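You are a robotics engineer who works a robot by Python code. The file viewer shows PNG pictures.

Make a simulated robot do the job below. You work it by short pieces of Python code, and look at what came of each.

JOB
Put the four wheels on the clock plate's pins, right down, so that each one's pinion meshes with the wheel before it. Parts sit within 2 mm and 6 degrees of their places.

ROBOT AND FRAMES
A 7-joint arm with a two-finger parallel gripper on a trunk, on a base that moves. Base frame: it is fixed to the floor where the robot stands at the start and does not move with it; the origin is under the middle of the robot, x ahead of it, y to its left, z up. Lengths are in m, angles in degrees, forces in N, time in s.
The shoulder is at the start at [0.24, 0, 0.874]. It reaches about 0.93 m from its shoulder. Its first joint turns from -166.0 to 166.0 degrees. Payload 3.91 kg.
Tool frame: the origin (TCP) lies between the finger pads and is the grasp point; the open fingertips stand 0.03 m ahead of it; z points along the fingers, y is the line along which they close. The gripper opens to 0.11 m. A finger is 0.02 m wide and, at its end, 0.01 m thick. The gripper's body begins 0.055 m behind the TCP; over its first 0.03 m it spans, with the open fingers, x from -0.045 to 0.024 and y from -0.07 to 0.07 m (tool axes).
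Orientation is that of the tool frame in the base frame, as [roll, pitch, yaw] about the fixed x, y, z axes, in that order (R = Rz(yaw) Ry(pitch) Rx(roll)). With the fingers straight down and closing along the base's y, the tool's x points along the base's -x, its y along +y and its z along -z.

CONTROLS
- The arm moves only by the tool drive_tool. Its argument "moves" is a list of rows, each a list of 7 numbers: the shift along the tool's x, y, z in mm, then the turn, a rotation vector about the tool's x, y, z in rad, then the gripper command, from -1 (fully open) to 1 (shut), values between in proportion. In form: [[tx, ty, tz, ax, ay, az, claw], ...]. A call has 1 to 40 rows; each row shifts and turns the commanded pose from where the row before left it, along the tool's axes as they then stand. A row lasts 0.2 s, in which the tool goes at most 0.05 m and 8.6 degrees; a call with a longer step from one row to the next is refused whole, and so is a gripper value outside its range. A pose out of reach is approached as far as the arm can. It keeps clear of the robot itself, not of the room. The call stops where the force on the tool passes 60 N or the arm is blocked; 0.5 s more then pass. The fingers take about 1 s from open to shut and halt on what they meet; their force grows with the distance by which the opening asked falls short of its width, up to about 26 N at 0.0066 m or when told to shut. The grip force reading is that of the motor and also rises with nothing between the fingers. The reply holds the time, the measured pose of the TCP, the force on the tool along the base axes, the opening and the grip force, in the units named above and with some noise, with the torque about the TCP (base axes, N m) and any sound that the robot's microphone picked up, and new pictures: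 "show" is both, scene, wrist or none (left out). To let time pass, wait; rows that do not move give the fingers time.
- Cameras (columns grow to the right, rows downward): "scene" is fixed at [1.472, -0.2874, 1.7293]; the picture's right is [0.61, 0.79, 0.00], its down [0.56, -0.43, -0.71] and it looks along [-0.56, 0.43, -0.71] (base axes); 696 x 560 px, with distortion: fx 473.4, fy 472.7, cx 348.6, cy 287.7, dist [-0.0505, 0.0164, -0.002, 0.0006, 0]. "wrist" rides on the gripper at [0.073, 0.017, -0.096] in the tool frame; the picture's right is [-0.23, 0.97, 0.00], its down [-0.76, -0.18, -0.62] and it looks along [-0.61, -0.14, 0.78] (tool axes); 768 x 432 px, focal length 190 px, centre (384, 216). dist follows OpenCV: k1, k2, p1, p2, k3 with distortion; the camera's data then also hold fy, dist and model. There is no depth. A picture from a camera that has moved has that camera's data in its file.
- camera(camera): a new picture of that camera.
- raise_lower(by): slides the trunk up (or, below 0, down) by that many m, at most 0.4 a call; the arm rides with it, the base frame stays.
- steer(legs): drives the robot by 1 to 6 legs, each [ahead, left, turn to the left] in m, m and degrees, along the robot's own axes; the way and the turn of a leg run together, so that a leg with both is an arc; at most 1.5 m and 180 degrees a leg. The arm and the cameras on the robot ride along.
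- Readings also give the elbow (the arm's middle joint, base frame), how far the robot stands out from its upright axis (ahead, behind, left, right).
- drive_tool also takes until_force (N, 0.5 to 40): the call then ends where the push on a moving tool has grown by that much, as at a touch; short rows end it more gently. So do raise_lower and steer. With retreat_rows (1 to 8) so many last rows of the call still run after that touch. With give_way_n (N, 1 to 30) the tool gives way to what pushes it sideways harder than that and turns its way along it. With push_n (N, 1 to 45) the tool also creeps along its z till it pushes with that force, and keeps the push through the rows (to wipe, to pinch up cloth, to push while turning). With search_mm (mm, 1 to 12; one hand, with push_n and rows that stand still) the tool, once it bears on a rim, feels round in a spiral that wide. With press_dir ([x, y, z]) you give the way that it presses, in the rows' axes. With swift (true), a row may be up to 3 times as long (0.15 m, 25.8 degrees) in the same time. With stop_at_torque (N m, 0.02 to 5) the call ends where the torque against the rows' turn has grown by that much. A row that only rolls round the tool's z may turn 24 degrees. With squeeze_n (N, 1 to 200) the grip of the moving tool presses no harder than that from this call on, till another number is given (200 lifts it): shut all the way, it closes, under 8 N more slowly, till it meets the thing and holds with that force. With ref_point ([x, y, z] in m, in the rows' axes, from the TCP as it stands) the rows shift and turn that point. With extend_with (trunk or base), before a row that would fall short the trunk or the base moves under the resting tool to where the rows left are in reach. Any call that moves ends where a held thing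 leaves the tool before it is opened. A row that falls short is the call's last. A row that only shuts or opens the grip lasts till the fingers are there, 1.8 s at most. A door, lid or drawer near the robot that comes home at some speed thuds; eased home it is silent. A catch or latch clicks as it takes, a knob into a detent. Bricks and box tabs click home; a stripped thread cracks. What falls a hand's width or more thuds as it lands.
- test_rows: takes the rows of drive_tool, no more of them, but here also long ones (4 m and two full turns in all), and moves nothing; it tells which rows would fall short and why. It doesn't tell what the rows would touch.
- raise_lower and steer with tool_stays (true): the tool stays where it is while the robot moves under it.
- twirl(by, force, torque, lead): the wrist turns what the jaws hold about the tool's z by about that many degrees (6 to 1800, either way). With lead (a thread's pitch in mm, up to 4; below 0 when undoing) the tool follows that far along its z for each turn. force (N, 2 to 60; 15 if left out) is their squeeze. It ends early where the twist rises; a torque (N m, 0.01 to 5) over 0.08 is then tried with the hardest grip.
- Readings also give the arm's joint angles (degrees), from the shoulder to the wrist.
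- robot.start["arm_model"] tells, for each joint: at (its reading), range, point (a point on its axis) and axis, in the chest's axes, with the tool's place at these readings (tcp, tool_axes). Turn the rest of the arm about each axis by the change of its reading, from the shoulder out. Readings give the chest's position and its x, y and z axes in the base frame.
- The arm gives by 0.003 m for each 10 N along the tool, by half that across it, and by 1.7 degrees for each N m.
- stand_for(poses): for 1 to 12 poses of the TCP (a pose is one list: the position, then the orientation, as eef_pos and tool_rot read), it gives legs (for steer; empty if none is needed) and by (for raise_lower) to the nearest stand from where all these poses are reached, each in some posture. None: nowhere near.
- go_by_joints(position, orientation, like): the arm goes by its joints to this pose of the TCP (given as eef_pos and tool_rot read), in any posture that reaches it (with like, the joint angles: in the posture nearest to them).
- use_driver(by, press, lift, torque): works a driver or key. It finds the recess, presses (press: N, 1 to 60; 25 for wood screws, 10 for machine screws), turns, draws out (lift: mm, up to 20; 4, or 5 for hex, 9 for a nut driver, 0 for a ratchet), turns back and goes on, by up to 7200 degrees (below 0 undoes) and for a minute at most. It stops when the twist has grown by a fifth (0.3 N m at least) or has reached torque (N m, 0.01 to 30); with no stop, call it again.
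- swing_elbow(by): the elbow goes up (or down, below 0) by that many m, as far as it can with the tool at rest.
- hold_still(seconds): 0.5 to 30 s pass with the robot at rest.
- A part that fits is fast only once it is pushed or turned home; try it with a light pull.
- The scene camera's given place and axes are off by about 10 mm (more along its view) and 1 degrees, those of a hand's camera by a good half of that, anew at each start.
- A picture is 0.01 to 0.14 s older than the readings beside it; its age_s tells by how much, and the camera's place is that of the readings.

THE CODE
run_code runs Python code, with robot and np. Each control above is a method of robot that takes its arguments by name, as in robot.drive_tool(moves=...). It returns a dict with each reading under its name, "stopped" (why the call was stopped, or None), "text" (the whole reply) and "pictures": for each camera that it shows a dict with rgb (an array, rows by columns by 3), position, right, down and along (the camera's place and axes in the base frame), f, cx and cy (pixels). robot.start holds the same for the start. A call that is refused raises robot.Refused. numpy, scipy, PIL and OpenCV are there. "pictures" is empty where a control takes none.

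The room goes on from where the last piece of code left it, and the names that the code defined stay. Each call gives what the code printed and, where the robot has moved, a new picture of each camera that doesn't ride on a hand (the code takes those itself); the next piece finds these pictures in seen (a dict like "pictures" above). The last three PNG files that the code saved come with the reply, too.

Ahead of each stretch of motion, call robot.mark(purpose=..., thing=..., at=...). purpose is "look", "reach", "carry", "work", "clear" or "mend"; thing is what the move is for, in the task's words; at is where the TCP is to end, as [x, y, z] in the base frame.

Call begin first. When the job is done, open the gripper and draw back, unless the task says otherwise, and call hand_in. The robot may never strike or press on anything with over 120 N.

Request:
begin()

```text
The code runs in /workdir/runs/start0.
clock: 0.0
eef_pos: [0.4866, -0.2685, 1.0516]
tool_rot: [-180.0, 0.0, 180.0]
contact_force: [0.7, 0.5, 0.5]
moment: [-0.01, -0.02, 0.0]
width: 0.11
gripper_force: 0.1
joint angles: [-14.4, 122.1, 54.1, 97.3, 49.2, 115.2, 77.0]
elbow: [0.5309, 0.0432, 1.0823]
trunk travel left (down, up): [-0.389, 0.294]
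robot x, y, heading: [-0.0016, 0.0014, 0.2]
stands out: [0.604, 0.34, 0.34, 0.34]
chest position: [0.1396, 0.0011, 0.8736]
chest axes: [[1.0, 0.0, 0.0], [0.0, 1.0, 0.0], [0.0, 0.0, 1.0]]
at 0 s; pictures: scene
```

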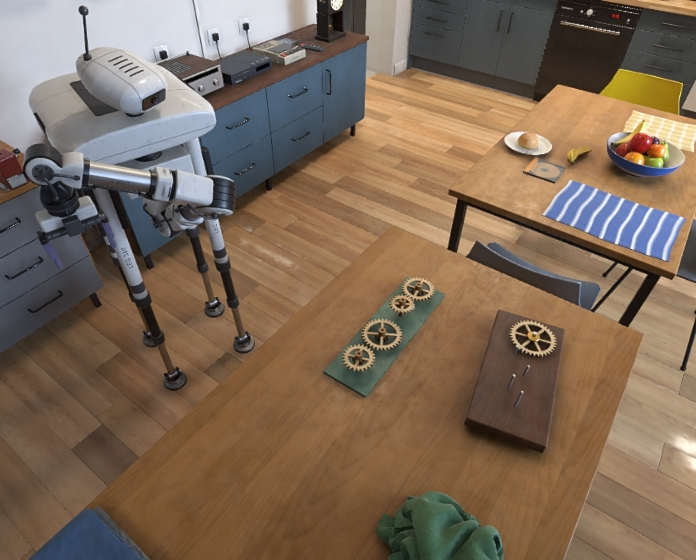

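```python
import cv2, json
from PIL import Image
print({k:(v if k not in('pictures',) else list(v.keys())) for k,v in robot.start.items()})
p=robot.start['pictures']['scene']
print({k:v for k,v in p.items() if k!='rgb'})
r=robot.camera(camera='scene'); s=r['pictures']['scene']
Image.fromarray(s['rgb']).crop((300,250,600,480)).resize((1500,1150),Image.LANCZOS).save('a.png')
r=robot.camera(camera='wrist'); w=r['pictures']['wrist']
print({k:v for k,v in w.items() if k!='rgb'})
Image.fromarray(w['rgb']).save('w.png')
```

```text
{'stopped': None, 'text': 'clock: 0.0\neef_pos: [0.4866, -0.2685, 1.0516]\ntool_rot: [-180.0, 0.0, 180.0]\ncontact_force: [0.7, 0.5, 0.5]\nmoment: [-0.01, -0.02, 0.0]\nwidth: 0.11\ngripper_force: 0.1\njoint angles: [-14.4, 122.1, 54.1, 97.3, 49.2, 115.2, 77.0]\nelbow: [0.5309, 0.0432, 1.0823]\ntrunk travel left (down, up): [-0.389, 0.294]\nrobot x, y, heading: [-0.0016, 0.0014, 0.2]\nstands out: [0.604, 0.34, 0.34, 0.34]\nchest position: [0.1396, 0.0011, 0.8736]\nchest axes: [[1.0, 0.0, 0.0], [0.0, 1.0, 0.0], [0.0, 0.0, 1.0]]', 'clock': 0.0, 'eef_pos': [0.4866, -0.2685, 1.0516], 'tool_rot': [-180.0, 0.0, 180.0], 'contact_force': [0.7, 0.5, 0.5], 'moment': [-0.01, -0.02, 0.0], 'width': 0.11, 'gripper_force': 0.1, 'joint angles': [-14.4, 122.1, 54.1, 97.3, 49.2, 115.2, 77.0], 'elbow': [0.5309, 0.0432, 1.0823], 'trunk travel left (down, up)': [-0.389, 0.294], 'robot x, y, heading': [-0.0016, 0.0014, 0.2], 'stands out': [0.604, 0.34, 0.34, 0.34], 'chest position': [0.1396, 0.0011, 0.8736], 'chest axes': [[1.0, 0.0, 0.0], [0.0, 1.0, 0.0], [0.0, 0.0, 1.0]], 'pictures': ['scene', 'wrist'], 'arm_model': {'at': [-14.45, 122.14, 54.06, 97.3, 49.24, 115.16, 76.96], 'range': [[-164.0, 164.0], [-66.0, 124.0], [-147.0, 147.0], [2.0, 147.0], [-164.0, 164.0], [-115.0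, 115.0], [-172.0, 172.0]], 'point': [[0.1, 0.0, 0.1], [0.1, 0.0, 0.0], [0.1886, 0.0228, 0.0575], [0.3916, 0.0456, 0.2091], [0.3964, -0.0524, 0.2789], [0.3465, -0.2683, 0.383], [0.3465, -0.2683, 0.313]], 'axis': [[0.0, 0.0, -1.0], [0.2495, -0.9684, 0.0], [0.82, 0.2113, 0.532], [0.5636, -0.4609, -0.6856], [-0.2037, -0.8818, 0.4253], [0.9743, -0.2251, -0.0001], [-0.0001, -0.0002, -1.0]], 'slides': [False, False, False, False, False, False, False], 'tcp': [0.3465, -0.2683, 0.178], 'tool_axes': [[-1.0, -0.0005, 0.0001], [-0.0005, 1.0, -0.0002], [-0.0001, -0.0002, -1.0]]}}
{'position': array([ 1.472 , -0.2874,  1.7293]), 'right': array([0.6111, 0.7915, 0.    ]), 'down': array([ 0.5594, -0.4319, -0.7075]), 'along': array([-0.56  ,  0.4324, -0.7067]), 'f': 473.4, 'cx': 348.6, 'cy': 287.7, 'fy': 472.7, 'dist': array([-0.0505,  0.0164, -0.002 ,  0.0006,  0.    ]), 'model': 'radial', 'age_s': 0.11}
{'position': array([ 0.4138, -0.2519,  1.1454]), 'right': array([ 2.267e-01,  9.740e-01, -3.000e-04]), 'down': array([ 0.7613, -0.177 ,  0.6237]), 'along': array([ 0.6075, -0.1416, -0.7816]), 'f': 189.8, 'cx': 384.0, 'cy': 216.0, 'age_s': 0.109}
at 0 s; pictures: a.png, w.png
```

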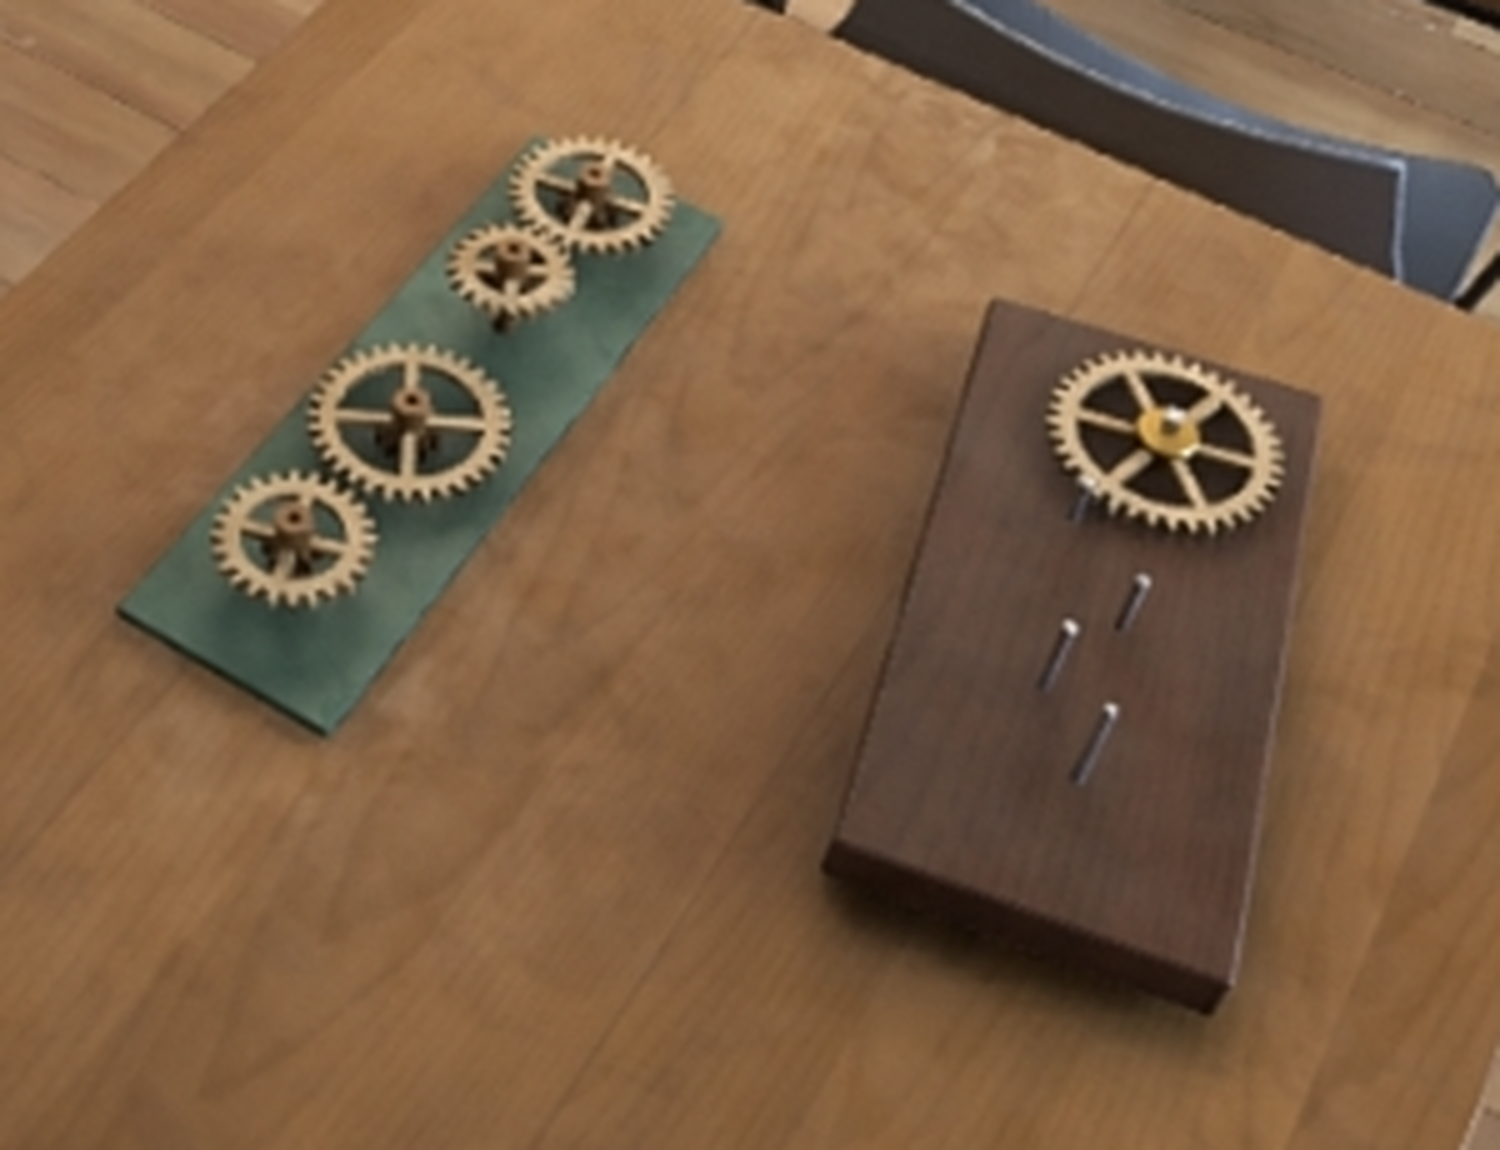

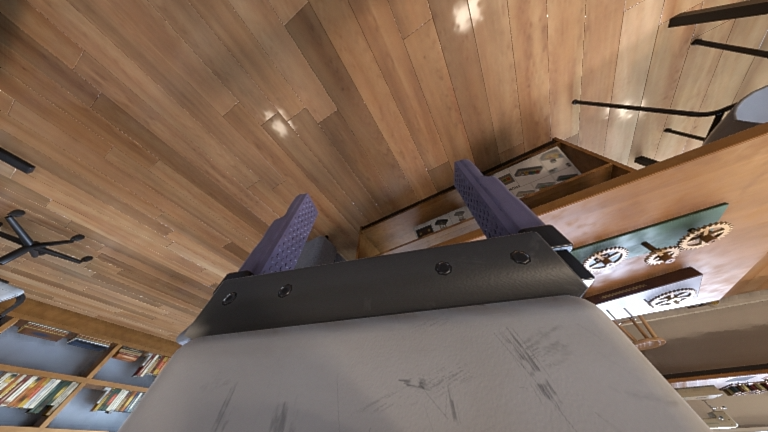

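```python
from scipy.spatial.transform import Rotation as Rot
from scipy.optimize import least_squares
def grab(cam,n=6):
    ps=[robot.camera(camera=cam)['pictures'][cam] for i in range(n)]
    p=dict(ps[-1]); p['img']=np.mean([q['rgb'].astype(np.float32) for q in ps],0)
    for k in('position','right','down','along'): p[k]=np.mean([q[k] for q in ps],0)
    return p
def ray(p,u,v):
    if 'dist' in p:
        K=np.array([[p['f'],0,p['cx']],[0,p['fy'],p['cy']],[0,0,1]])
        x,y=cv2.undistortPoints(np.array([[[u,v]]],float),K,np.array(p['dist'])).ravel()
    else: x,y=(u-p['cx'])/p['f'],(v-p['cy'])/p['f']
    d=x*p['right']+y*p['down']+p['along']; return d/np.linalg.norm(d)
def proj(p,X):
    X=np.atleast_2d(X)-p['position']
    x=X@p['right']/(X@p['along']); y=X@p['down']/(X@p['along'])
    if 'dist' in p:
        k1,k2,p1,p2,k3=p['dist']; r2=x*x+y*y; g=1+k1*r2+k2*r2*r2
        x,y=x*g+2*p1*x*y+p2*(r2+2*x*x), y*g+p1*(r2+2*y*y)+2*p2*x*y
    return np.stack([p['cx']+p['f']*x,p['cy']+p.get('fy',p['f'])*y],1)
def onz(p,u,v,z):
    d=ray(p,u,v); return p['position']+d*(z-p['position'][2])/d[2]
def tri(obs):
    A=np.zeros((3,3));b=np.zeros(3)
    for p,u,v in obs:
        d=ray(p,u,v);M=np.eye(3)-np.outer(d,d);A+=M;b+=M@p['position']
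    X=np.linalg.solve(A,b)
    return X,[np.round(proj(p,X)[0]-[u,v],1) for p,u,v in obs]
def crop(p,box,k,name,gam=1.0,grid=10):
    im=p['img'] if 'img' in p else p['rgb'].astype(np.float32)
    x0,y0,x1,y1=box
    c=cv2.resize(im[y0:y1,x0:x1],None,fx=k,fy=k,interpolation=cv2.INTER_CUBIC)
    c=(np.clip(c/255,0,1)**gam*255).astype(np.uint8).copy()
    if grid:
        for x in range((x0//grid+1)*grid,x1,grid):
            X=int((x-x0+.5)*k); cv2.line(c,(X,0),(X,8),(255,255,0),1); cv2.putText(c,str(x),(X-12,20),0,.4,(255,255,0),1)
        for y in range((y0//grid+1)*grid,y1,grid):
            Y=int((y-y0+.5)*k); cv2.line(c,(0,Y),(8,Y),(255,255,0),1); cv2.putText(c,str(y),(10,Y+4),0,.4,(255,255,0),1)
    if name: Image.fromarray(c).save(name)
    return c
S0=grab('scene',12); W0=grab('wrist',8)
crop(S0,(315,265,455,405),9,'a.png',.8)
crop(S0,(455,300,575,460),9,'b.png',.7)
crop(W0,(570,190,750,330),8,'w.png')
```

```text
at 0 s; pictures: a.png, b.png, w.png
```

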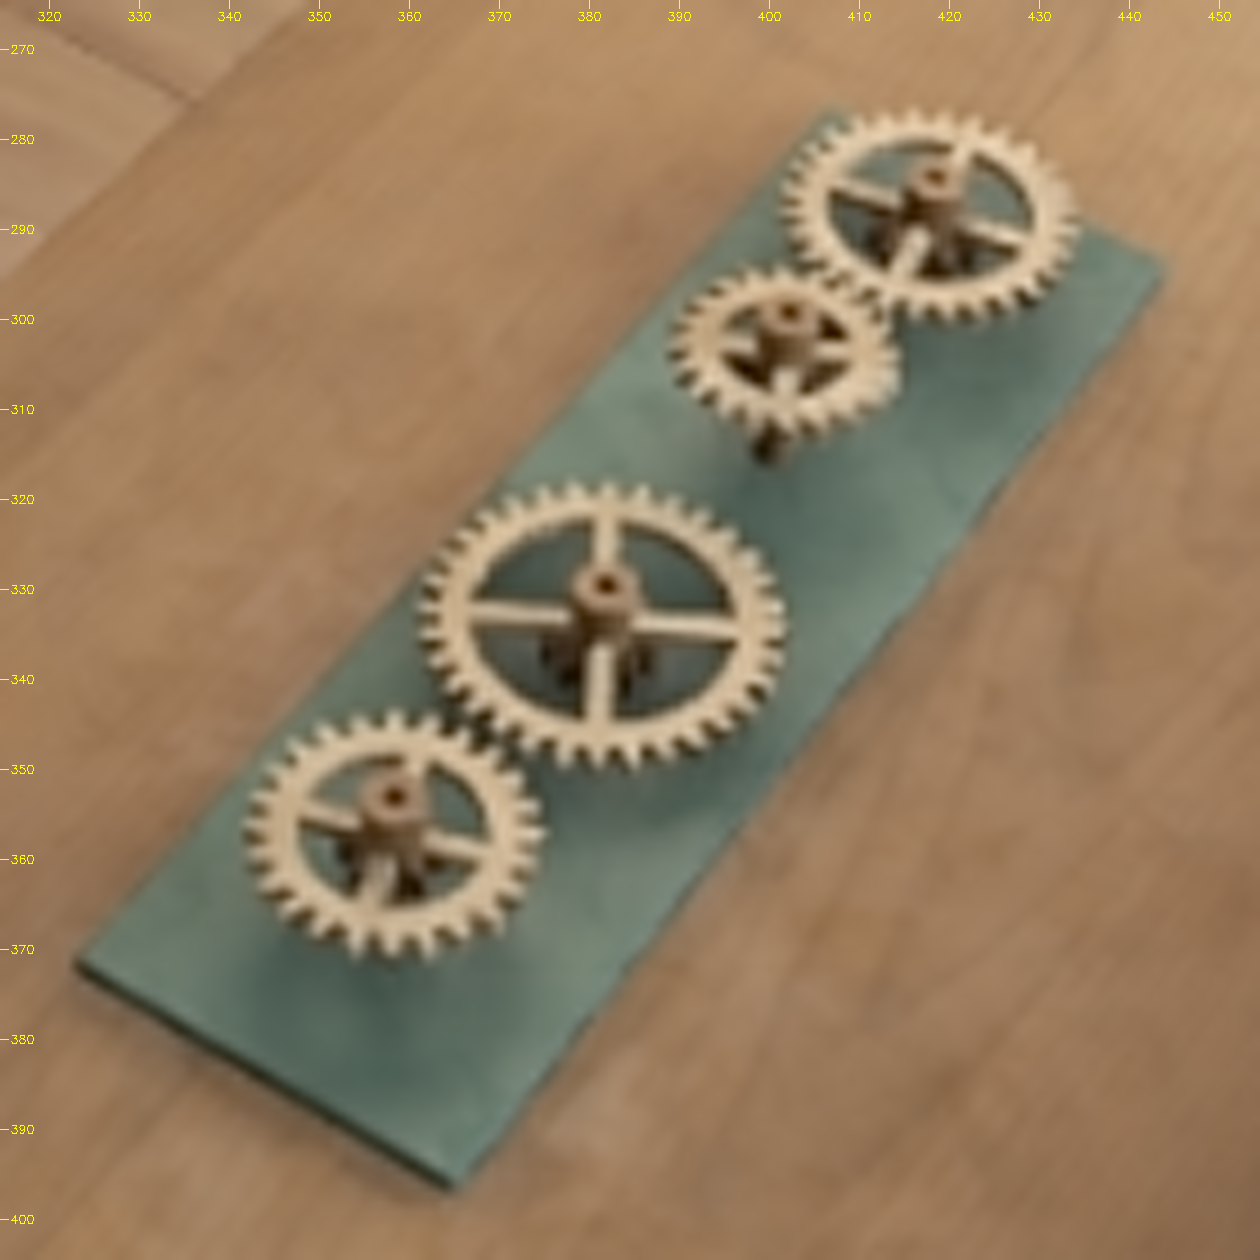

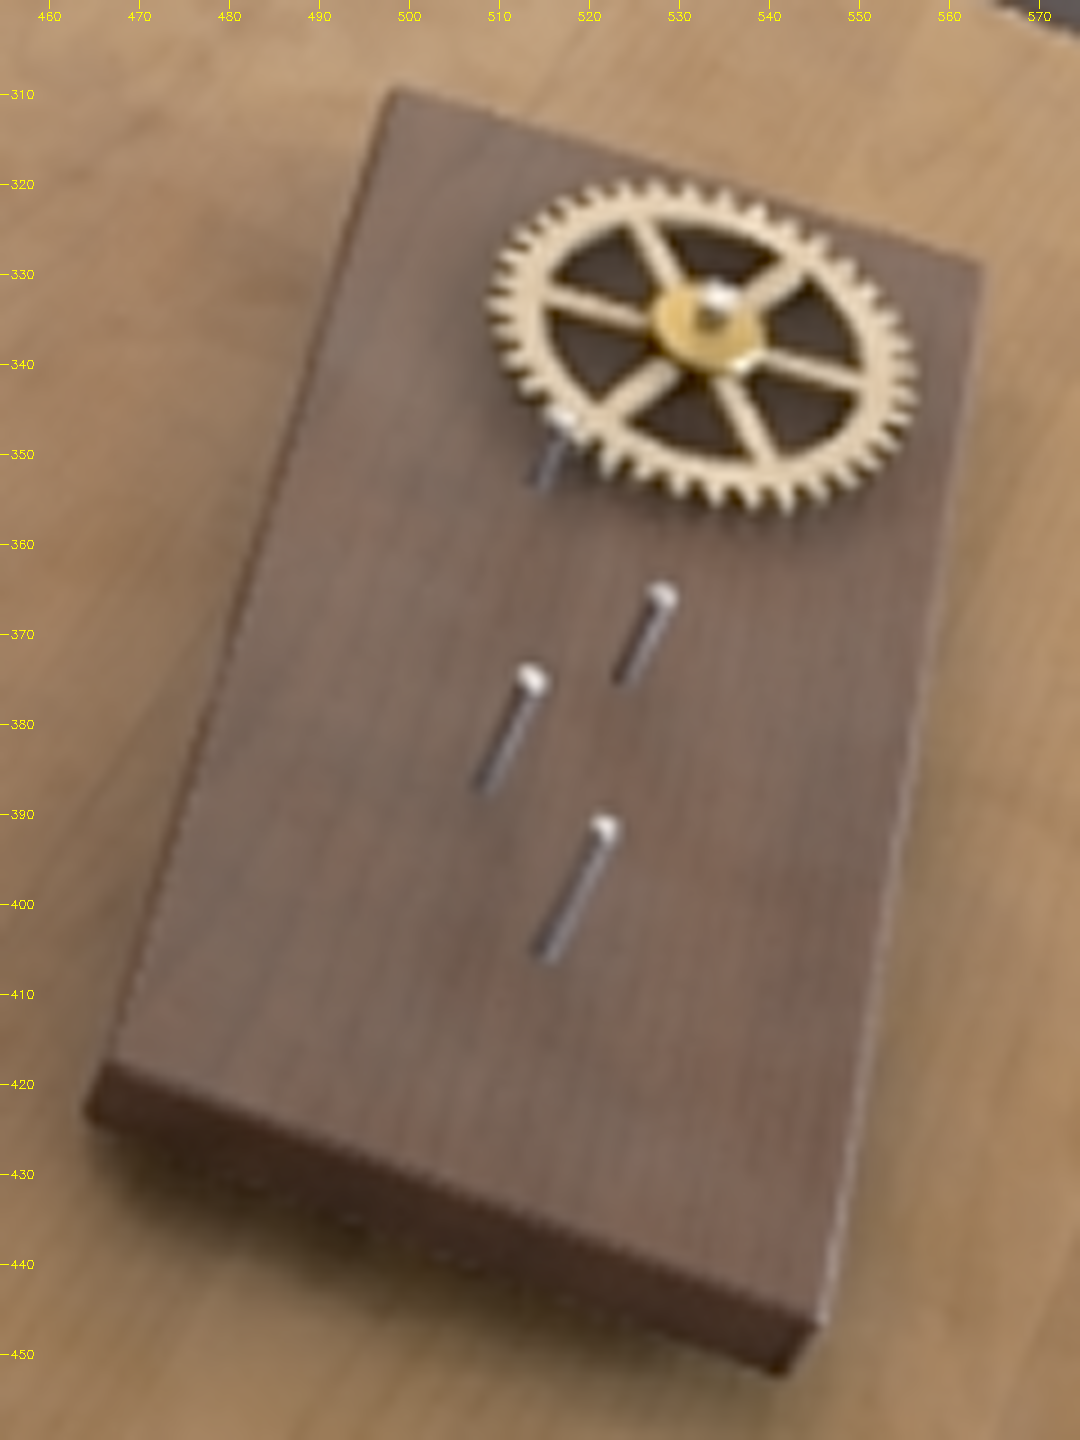

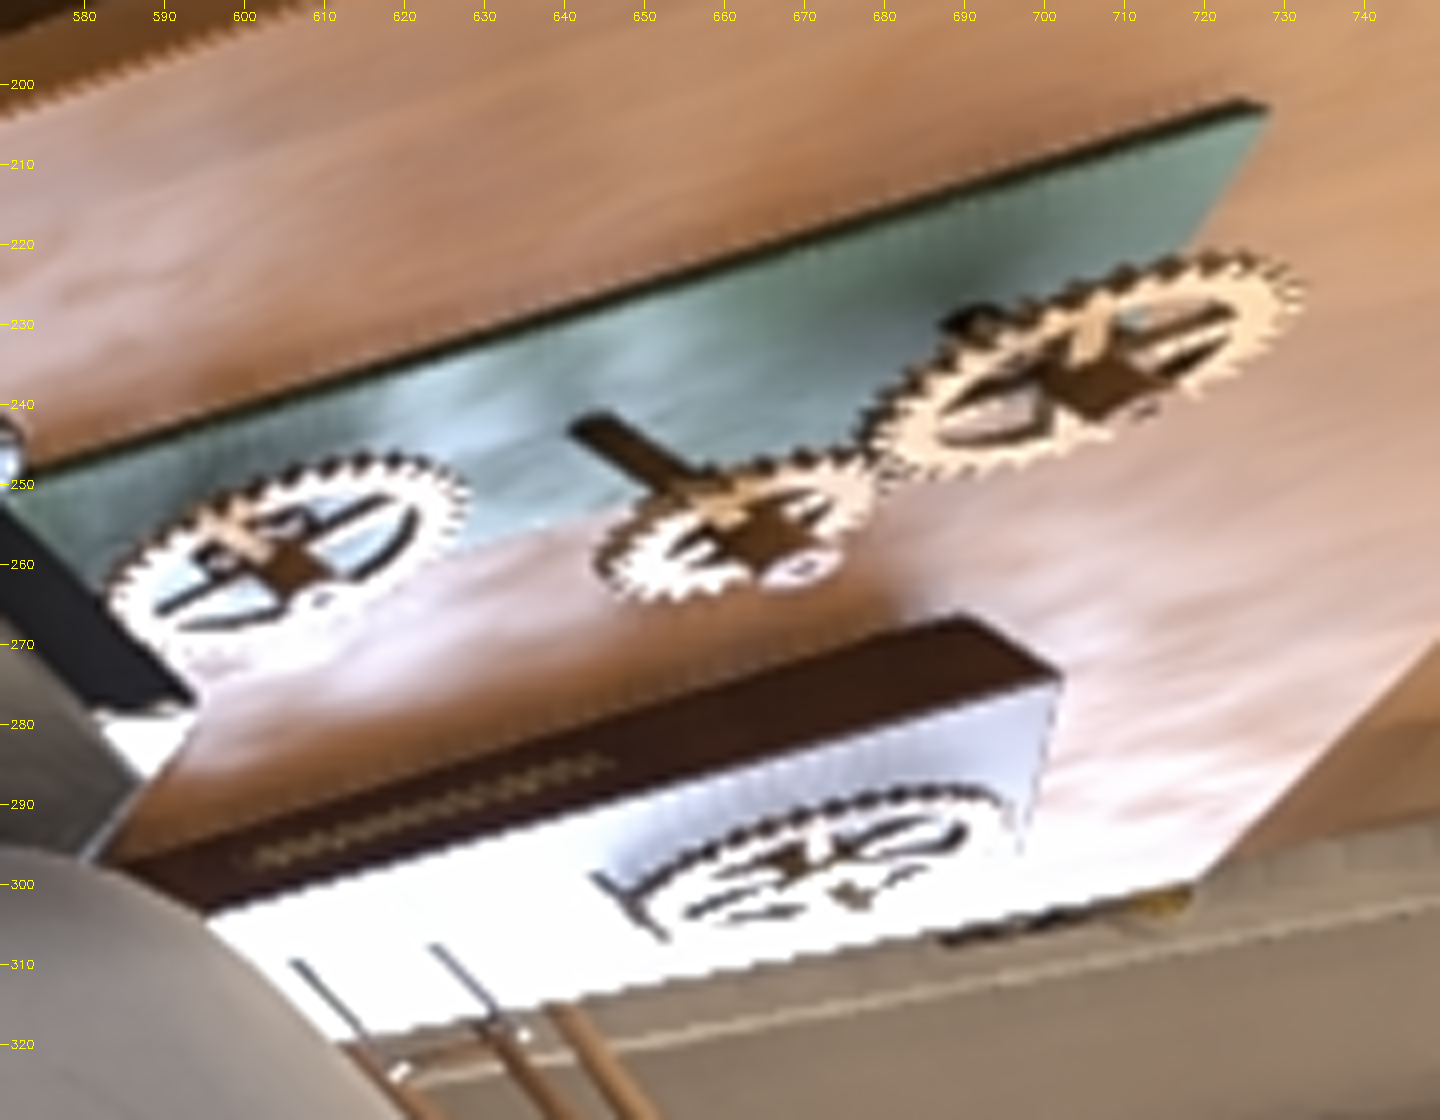

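```python
def sa(x,y): return 315+x/9-.5,265+y/9-.5
def sb(x,y): return 455+x/9-.5,300+y/9-.5
def wa(x,y): return 570+x/8-.5,190+y/8-.5
F={'D top':(sa(937,177),wa(1147,412)),'C top':(sa(789,313),wa(804,569)),'B top':(sa(605,584),wa(322,600)),
'C foot':(sa(766,447),wa(600,425)),'mat corner':(sa(828,103),wa(1268,110)),
'plate corner':(sb(394,88),wa(1062,678)),'p1 foot':(sb(540,487),wa(597,877)),'p1 top':(sb(563,416),wa(672,945)),
'p2 foot':(sb(623,680),wa(437,946)),'p2 top':(sb(663,595),wa(524,1035)),'p3 foot':(sb(484,788),wa(297,962)),'p3 top':(sb(533,678),wa(400,1072)),'g top':(sb(717,295),wa(866,908))}
for k,(a,b) in F.items():
    X,e=tri([(S0,*a),(W0,*b)]);print(k,X.round(4),e)
```

```text
D top [0.8818 0.4005 0.8499] [array([-0.4,  1.6]), array([4. , 0.4])]
C top [0.9084 0.3156 0.8689] [array([-0.5,  1.6]), array([3.3, 0.5])]
B top [0.9362 0.2259 0.8437] [array([-0.6,  1.6]), array([2.5, 0.4])]
C foot [0.9066 0.3144 0.8131] [array([-0.5,  1.3]), array([2.4, 0.2])]
mat corner [0.8109 0.4267 0.8094] [array([-0.5,  2. ]), array([5.6, 0. ])]
plate corner [1.0618 0.5136 0.8335] [array([-0.3,  1. ]), array([2. , 0.3])]
p1 foot [1.1786 0.4318 0.8355] [array([-0.3,  0.8]), array([1. , 0.2])]
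p1 top [1.1774 0.4312 0.8637] [array([-0.4,  1.1]), array([1.5, 0.4])]
p2 foot [1.2304 0.3999 0.8355] [array([-0.3,  0.7]), array([0.8, 0.2])]
p2 top [1.2306 0.4    0.8717] [array([-0.3,  0.8]), array([1. , 0.3])]
p3 foot [1.2295 0.3459 0.8368] [array([-0.3,  0.7]), array([0.7, 0.2])]
p3 top [1.2293 0.3473 0.8816] [array([-0.4,  0.9]), array([1. , 0.3])]
g top [1.1756 0.5001 0.8582] [array([-0.4,  1.4]), array([2.1, 0.5])]
at 0 s; pictures: none, as the robot has not moved
```

```python
zt=0.803
for n,(u,v) in {'tc1':(392,227),'edge':(90,505),'edge2':(250,356),'tc2':(642,333),'e3':(565,557),'mat1':sa(75,962),'mat2':sa(457,1187),'mat3':sa(1168,265),'mat4':sa(828,103),'cloth':(440,520),'blue':(95,510)}.items(): print(n,onz(S0,u,v,zt).round(3))
for n,(u,v) in {'pl1':sb(394,88),'pl2':sb(985,265),'pl3':sb(823,1325),'pl4':sb(106,1058),'p1':sb(540,487),'p2':sb(623,680),'p3':sb(484,788),'p4':sb(544,957)}.items(): print(n,onz(S0,u,v,.8355).round(4))
print('A',onz(S0,*sa(394,796),.86))
for u,v in[(175,381),(244,345),(214,310),(153,340)]: print('foot',onz(S0,u,v,0.01).round(3))
# top view
xs=np.arange(0.2,1.7,0.002); ys=np.arange(-.6,.9,0.002)
G=np.stack(np.meshgrid(xs[::-1],ys[::-1],indexing='ij'),-1).reshape(-1,2)
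uv=proj(S0,np.c_[G,np.full(len(G),zt)]).reshape(len(xs),len(ys),2).astype(np.float32)
Image.fromarray(cv2.remap(S0['img'],uv[...,0],uv[...,1],cv2.INTER_LINEAR).astype(np.uint8)).save('a.png')
crop(W0,(330,100,768,330),3,'w.png',.8,grid=50);
```

```text
tc1 [0.606 0.556 0.803]
edge [ 0.904 -0.479  0.803]
edge2 [ 0.778 -0.054  0.803]
tc2 [1.329 0.773 0.803]
e3 [1.516 0.167 0.803]
mat1 [0.922 0.06  0.803]
mat2 [1.036 0.097 0.803]
mat3 [0.917 0.472 0.803]
mat4 [0.801 0.438 0.803]
cloth [1.331 0.037 0.803]
blue [ 0.919 -0.474  0.803]
pl1 [1.0608 0.5153 0.8355]
pl2 [1.2051 0.5929 0.8355]
pl3 [1.368  0.2962 0.8355]
pl4 [1.2217 0.2193 0.8355]
p1 [1.1775 0.4342 0.8355]
p2 [1.2295 0.402  0.8355]
p3 [1.2284 0.3487 0.8355]
p4 [1.2682 0.3222 0.8355]
A [0.96400318 0.13278402 0.86      ]
foot [ 0.104 -0.18   0.01 ]
foot [0.111 0.155 0.01 ]
foot [-0.172  0.144  0.01 ]
foot [-0.174 -0.17   0.01 ]
at 0 s; pictures: a.png, w.png
```

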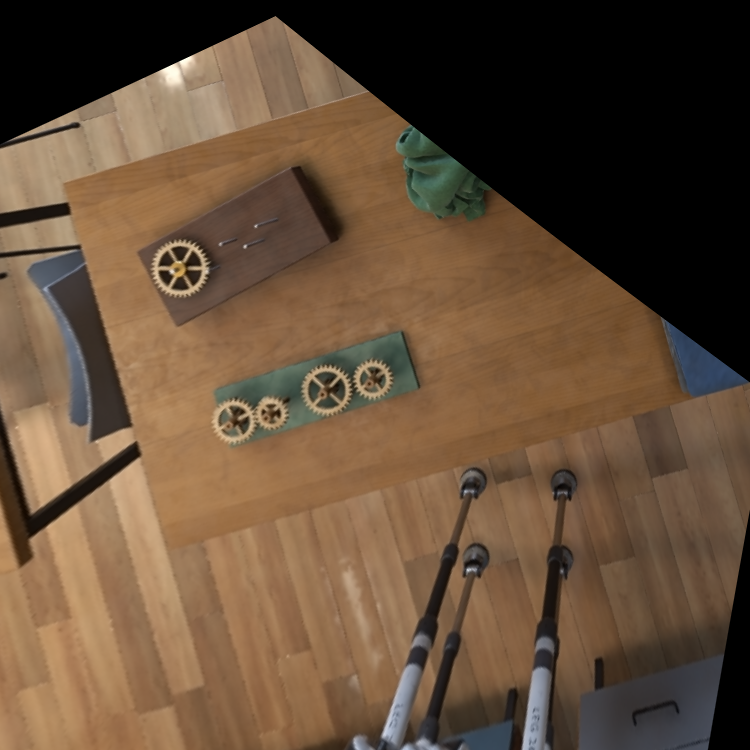

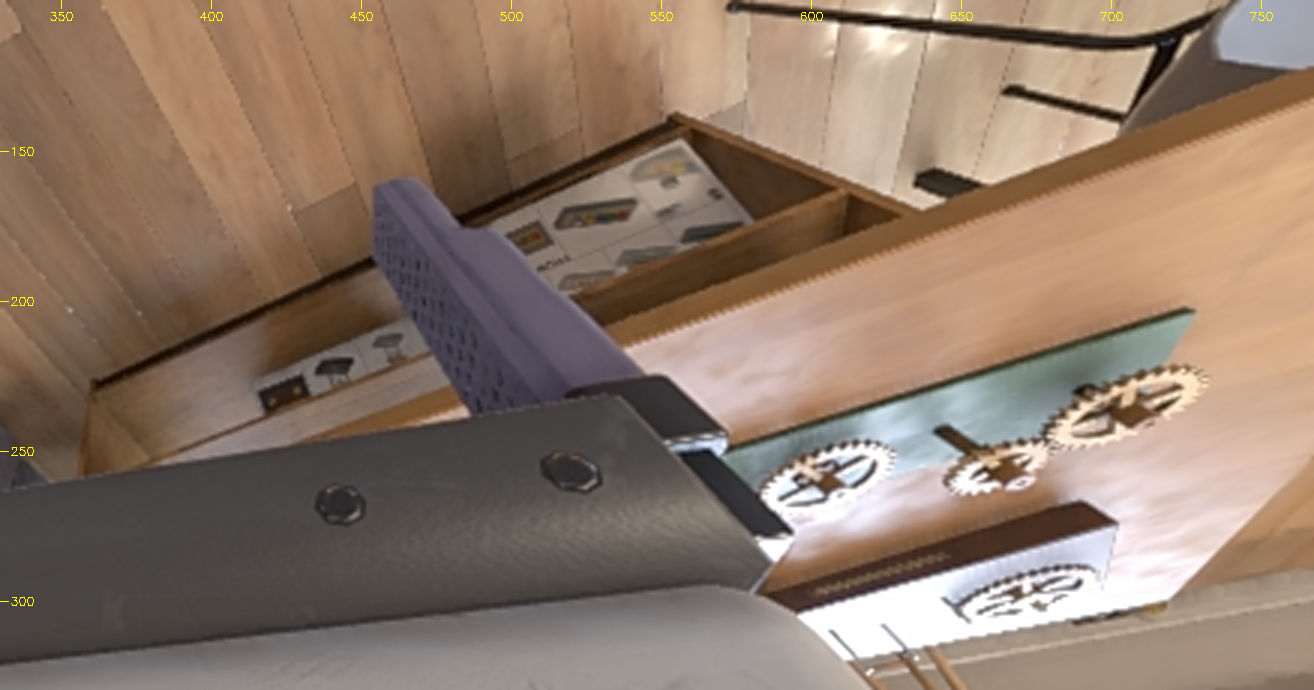

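```python
n=np.array([.961,.277]); l=np.array([-.277,.961])
for u,v in[(553,138),(361,227)]:
    X=onz(W0,u,v,0); print(X.round(3),X[:2]@n,X[:2]@l)
wh={'B':[0.9362,0.2259,0.8437],'D':[0.8818,0.4005,0.852],'A':[.964,.133,.86],'C':[0.9084,0.3156,0.869]}
pn={1:[1.1775,.433,.864],2:[1.23,.401,.872],3:[1.229,.348,.881],4:[1.268,.322,.89]}
for yaw in(180,196,210):
  poses=[[v[0],v[1],v[2]+dz,180,0,yaw] for v in wh.values() for dz in(.02,)]+[[v[0],v[1],v[2]+dz,180,0,yaw] for v in pn.values() for dz in(.02,.1)]
  r=robot.stand_for(poses=poses); print(yaw,r)
```

```text
[0.962 0.629 0.   ] 1.0982874707808568 0.3380707775818643
[ 1.373 -0.667  0.   ] 1.1346713464317806 -1.0208921905184958
180 {'stopped': None, 'text': 'legs: [[0.525, 0.15, 0.0], [0.0, 0.0, 30.0]]\nby: 0.0', 'legs': [[0.525, 0.15, 0.0], [0.0, 0.0, 30.0]], 'by': 0.0, 'pictures': {}}
196 {'stopped': None, 'text': 'legs: [[0.525, 0.15, 0.0], [0.0, 0.0, 30.0]]\nby: 0.0', 'legs': [[0.525, 0.15, 0.0], [0.0, 0.0, 30.0]], 'by': 0.0, 'pictures': {}}
210 {'stopped': None, 'text': 'legs: [[0.525, 0.15, 0.0], [0.0, 0.0, 30.0]]\nby: 0.0', 'legs': [[0.525, 0.15, 0.0], [0.0, 0.0, 30.0]], 'by': 0.0, 'pictures': {}}
at 0 s; pictures: scene
```

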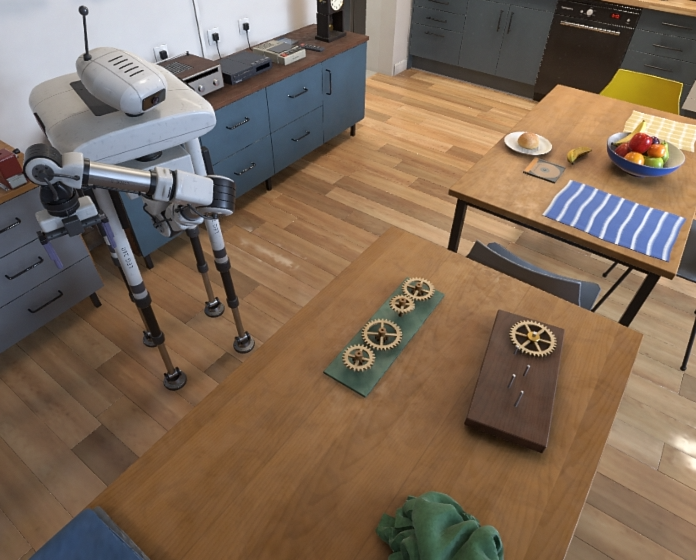

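```python
AM=robot.start['arm_model']; q0=np.array(AM['at']); RNG=np.array(AM['range'])
PT=np.array(AM['point']); AX=np.array(AM['axis']); AX/=np.linalg.norm(AX,axis=1)[:,None]
def fk(q):
    R=np.eye(3);t=np.zeros(3);pts=[]
    for i in range(7):
        pts.append(R@PT[i]+t)
        Ri=cv2.Rodrigues(AX[i]*np.radians(q[i]-q0[i]))[0]
        t=t+R@(PT[i]-Ri@PT[i]);R=R@Ri
    return R@np.array(AM['tcp'])+t,R@np.array(AM['tool_axes']).T,np.array(pts)
def Rd(yaw): return Rot.from_euler('xyz',[180,0,yaw],degrees=True).as_matrix()
def ik(P,R,qs):
    def f(q):
        p,r,_=fk(q); m=np.minimum(q-RNG[:,0],RNG[:,1]-q)
        return np.r_[(p-P)*1000,Rot.from_matrix(r@R.T).as_rotvec()*300,np.maximum(0,25-m)*.03,(q-qs)*.002]
    s=least_squares(f,np.clip(qs,RNG[:,0]+.1,RNG[:,1]-.1),bounds=(RNG[:,0],RNG[:,1]),max_nfev=60); return s.x,np.linalg.norm(s.fun[:6])
for off,lat,hd,up in[(.44,0,16,.12),(.44,-.15,16,.12),(.47,-.25,30,.12),(.47,-.33,30,.12),(.43,-.1,16,.08)]:
    b=off*n+lat*l; Rb=Rot.from_euler('z',hd,degrees=True).as_matrix(); ch=np.r_[b,0]+Rb@[.1412,0,.8736+up]
    print(off,lat,hd,up); q=q0
    for k,v,dz in[(k,v,.02) for k,v in wh.items()]+[(1,pn[1],.08),(2,pn[2],.09),(4,pn[4],.11)]:
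        P=Rb.T@(np.array(v)+[0,0,dz]-ch); q,e=ik(P,Rb.T@Rd(196),q); pts=fk(q)[2]
        print('  ',k,q.round(0),round(e,2),'elbow',pts[3].round(2),'d',np.linalg.norm(pts[5]-pts[1]).round(3))
```

```text
0.44 0 16 0.12
   B [-65.  99.  77. 143.  74.  90. 101.] 0.0 elbow [0.28 0.31 0.06] d 0.294
   D [-98. 100.  78. 138.  74.  91. 138.] 0.0 elbow [0.09 0.35 0.07] d 0.322
   A [-45. 100.  77. 137.  73.  91.  86.] 0.0 elbow [0.38 0.22 0.07] d 0.327
   C [-84. 101.  73. 142.  70.  92. 120.] 0.0 elbow [0.17 0.35 0.08] d 0.301
   1 [-50. 106.  85.  80.  75.  97. 149.] 0.0 elbow [0.35 0.24 0.1 ] d 0.598
   2 [-40. 107.  87.  68.  75.  99. 150.] 0.0 elbow [0.39 0.19 0.11] d 0.637
   4 [-27. 110.  88.  59.  73. 102. 147.] 0.0 elbow [0.42 0.12 0.13] d 0.662
0.44 -0.15 16 0.12
   B [-93.  99.  78. 140.  75.  90. 131.] 0.0 elbow [0.12 0.36 0.06] d 0.31
   D [-108.   98.   81.  122.   79.   94.  165.] 0.0 elbow [0.02 0.35 0.05] d 0.41
   A [-76. 100.  74. 143.  71.  91. 112.] 0.0 elbow [0.22 0.33 0.07] d 0.297
   C [-104.  101.   77.  132.   73.   93.  150.] 0.0 elbow [0.05 0.35 0.07] d 0.359
   1 [-58. 104.  85.  67.  79.  99. 169.] 0.01 elbow [0.32 0.28 0.09] d 0.638
   2 [-48. 105.  87.  58.  79. 101. 169.] 0.01 elbow [0.36 0.23 0.1 ] d 0.665
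   4 [-39. 109.  86.  56.  76. 104. 161.] 0.01 elbow [0.39 0.19 0.12] d 0.67
0.47 -0.25 30 0.12
   B [-88.  99.  78. 141.  75.  90. 140.] 0.0 elbow [0.15 0.35 0.06] d 0.308
   D [-98.  91.  77. 119.  83. 101. 172.] 0.02 elbow [0.09 0.36 0.01] d 0.427
   A [-73. 100.  73. 146.  70.  91. 119.] 0.0 elbow [0.24 0.33 0.07] d 0.28
   C [-96.  99.  77. 130.  74.  94. 159.] 0.0 elbow [0.1  0.36 0.07] d 0.367
   1 [-48.  99.  79.  69.  85. 104. 172.] 0.04 elbow [0.36 0.24 0.07] d 0.635
   2 [-39. 105.  86.  60.  79. 101. 171.] 0.01 elbow [0.39 0.19 0.1 ] d 0.658
   4 [-32. 109.  84.  61.  76. 104. 163.] 0.01 elbow [0.41 0.15 0.12] d 0.657
0.47 -0.33 30 0.12
   B [-95.  98.  80. 133.  77.  92. 156.] 0.0 elbow [0.1  0.36 0.05] d 0.354
   D [-95.  86.  75. 111.  90. 107. 172.] 48.22 elbow [ 0.1   0.36 -0.01] d 0.467
   A [-86. 100.  75. 141.  72.  91. 137.] 0.0 elbow [0.16 0.35 0.07] d 0.305
   C [-98.  98.  79. 119.  77.  96. 172.] 0.01 elbow [0.08 0.36 0.06] d 0.425
   1 [-52.  98.  77.  68.  90. 103. 172.] 45.29 elbow [0.35 0.26 0.06] d 0.637
   2 [-44.  99.  77.  60.  90. 104. 172.] 37.52 elbow [0.38 0.22 0.07] d 0.658
   4 [-34. 102.  74.  54.  90. 110. 172.] 5.44 elbow [0.41 0.17 0.09] d 0.675
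0.43 -0.1 16 0.08
   B [-84. 102.  72. 139.  68.  93. 122.] 0.0 elbow [0.17 0.34 0.08] d 0.318
   D [-105.  101.   75.  125.   72.   95.  157.] 0.0 elbow [0.04 0.35 0.08] d 0.394
   A [-65. 103.  69. 138.  66.  94. 104.] 0.0 elbow [0.28 0.3  0.09] d 0.322
   C [-97. 104.  70. 132.  67.  95. 142.] 0.0 elbow [0.09 0.35 0.1 ] d 0.355
   1 [-53. 107.  84.  66.  77. 102. 164.] 0.01 elbow [0.33 0.25 0.11] d 0.641
   2 [-42. 109.  86.  54.  77. 104. 165.] 0.01 elbow [0.38 0.2  0.12] d 0.673
   4 [-31. 112.  86.  48.  75. 107. 160.] 0.01 elbow [0.4  0.14 0.14] d 0.687
at 0 s; pictures: none, as the robot has not moved
```

```python
b=.425*n+0*l; th=np.radians(16)
M=np.array([[np.sin(th),np.cos(th)-1],[1-np.cos(th),np.sin(th)]])/th
ab=np.linalg.solve(M,b)
end=np.r_[b,0]+Rot.from_euler('z',th).apply([.488,-.27,1.152])
robot.mark(purpose='reach',thing='the largest wheel',at=end.round(3).tolist())
r=robot.raise_lower(by=0.10); print(r['stopped'])
r=robot.steer(legs=[[float(ab[0]),float(ab[1]),16]]); print(r['text'])
def grabw(n=6):
    rs=[robot.camera(camera='wrist') for i in range(n)]
    ps=[r['pictures']['wrist'] for r in rs]
    p=dict(ps[-1]); p['img']=np.mean([q['rgb'].astype(np.float32) for q in ps],0)
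    for k in('position','right','down','along'): p[k]=np.mean([q[k] for q in ps],0)
    p['sd']=np.std([q['position'] for q in ps],0); p['keys']=list(rs[0].keys())
    return p
W1=grabw(); print(W1['sd'],W1['keys'])
crop(W1,(0,0,768,432),2,'w.png',grid=50);
```

```text
None
clock: 4.5
eef_pos: [0.9445, -0.009, 1.1515]
tool_rot: [-180.0, 0.0, -164.1]
contact_force: [-0.6, 0.4, 0.3]
moment: [0.02, 0.01, -0.01]
width: 0.11
gripper_force: 0.0
joint angles: [-14.5, 122.2, 54.1, 97.3, 49.2, 115.1, 77.0]
elbow: [0.9039, 0.3044, 1.1847]
trunk travel left (down, up): [-0.489, 0.194]
robot x, y, heading: [0.4018, 0.116, 15.9]
stands out: [0.603, 0.34, 0.34, 0.34]
chest position: [0.5375, 0.1539, 0.9729]
chest axes: [[0.962, 0.2729, 0.0001], [-0.2729, 0.962, 0.0001], [-0.0001, -0.0001, 1.0]]
[1.11022302e-16 1.73472348e-18 2.22044605e-16] ['stopped', 'text', 'taken', 'pictures']
at 5 s; pictures: scene, w.png
```

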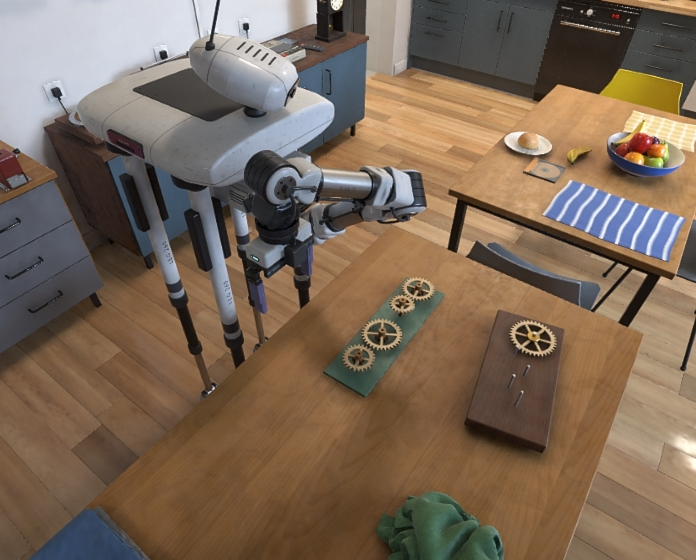

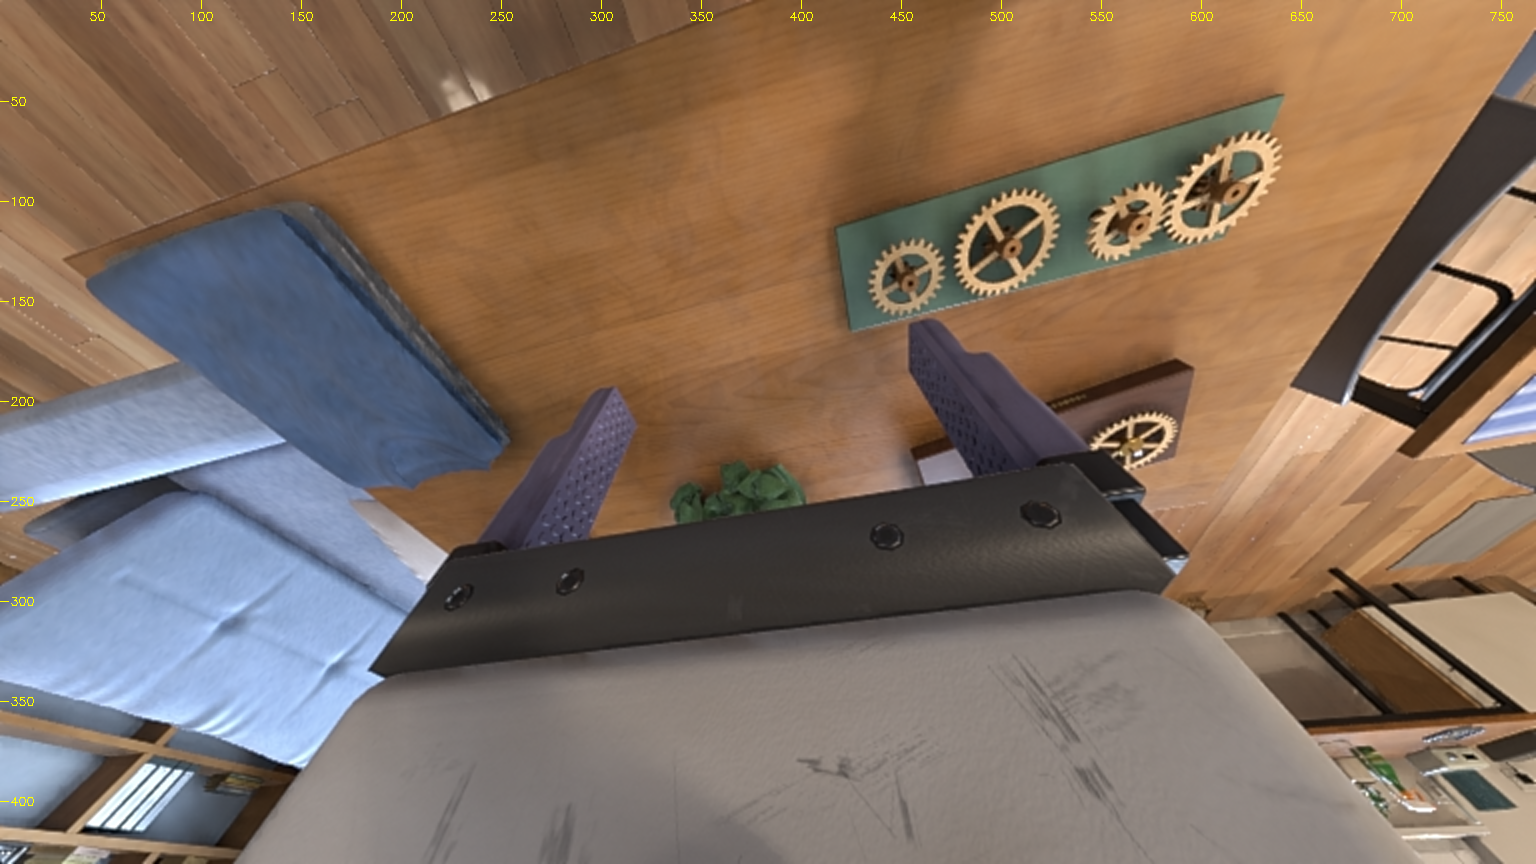

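```python
st={'r':r}
def pose(r=None):
    r=r or st['r']; return np.array(r['eef_pos']),Rot.from_euler('xyz',r['tool_rot'],degrees=True).as_matrix()
W0['T']=pose(robot.start); W1['T']=pose()
def claw(w): return float(np.clip(1-2*w/.11,-1,1))
st['c']=-1.
def mkrows(Ps,Rs,cs,start=None):
    p,R=start or pose(); rows=[]
    for P,Q,c in zip(Ps,Rs,cs):
        rows.append([*(R.T@(P-p)*1000),*Rot.from_matrix(R.T@Q).as_rotvec(),c]); p,R=P,Q
    return [[float(x) for x in r] for r in rows]
def path(pts,R1,c1=None,step=.03,astep=6,start=None,rnd=.03,nmin=3):
    p,R=start or pose(); P=[p]+[np.array(x,float) for x in pts]
    Q=[P[0]]
    for i in range(1,len(P)-1):
        a,b=P[i-1]-P[i],P[i+1]-P[i]; d=min(rnd,np.linalg.norm(a)/2,np.linalg.norm(b)/2)
        a=P[i]+a/np.linalg.norm(a)*d; b=P[i]+b/np.linalg.norm(b)*d
        Q+=[(1-t)**2*a+2*t*(1-t)*P[i]+t*t*b for t in np.linspace(0,1,12)]
    Q=np.array(Q+[P[-1]]); s=np.r_[0,np.cumsum(np.linalg.norm(np.diff(Q,axis=0),axis=1))]
    rv=Rot.from_matrix(R.T@R1).as_rotvec()
    N=int(max(nmin,np.ceil(1.35*s[-1]/step),np.ceil(1.35*np.degrees(np.linalg.norm(rv))/astep)))
    t=(np.arange(N)+.5)/N; v=np.minimum(1,np.minimum(t,1-t)/.25); u=np.cumsum(v)/v.sum()
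    Ps=np.stack([np.interp(u*s[-1],s,Q[:,k]) for k in range(3)],1)
    c1=st['c'] if c1 is None else c1
    return mkrows(Ps,[R@Rot.from_rotvec(rv*x).as_matrix() for x in u],st['c']+(c1-st['c'])*u,(p,R))
def run(rows,full=False,**k):
    r=robot.drive_tool(moves=rows,**k); st['r']=r; st['c']=rows[-1][6]
    if full: print(r['text'])
    else: print({k:r[k] for k in r if k in('stopped','clock','eef_pos','tool_rot','contact_force','moment','width','gripper_force','joint angles') or 'sound' in k or 'mean' in k})
    return r
def look(n=6):
    W=grabw(n); W['T']=pose(); return W
robot.mark(purpose='reach',thing='the largest wheel',at=[.936,.2,1.0])
rows=path([[.938,.2,1.0]],Rd(222),claw(.06))
print(robot.test_rows(moves=rows)['text'])
run(rows); W2=look()
crop(W2,(250,60,650,290),4,'w.png',grid=20);
```

```text
every row is in reach
{'stopped': None, 'clock': 7.3, 'eef_pos': [0.939, 0.2016, 1.0], 'tool_rot': [-180.0, -0.2, -137.9], 'contact_force': [-0.1, 0.4, 0.3], 'moment': [0.0, -0.01, 0.01], 'width': 0.0612, 'gripper_force': 0.1, 'joint angles': [-57.6, 107.3, 56.6, 127.3, 54.9, 103.8, 74.4]}
at 7 s; pictures: scene, w.png
```

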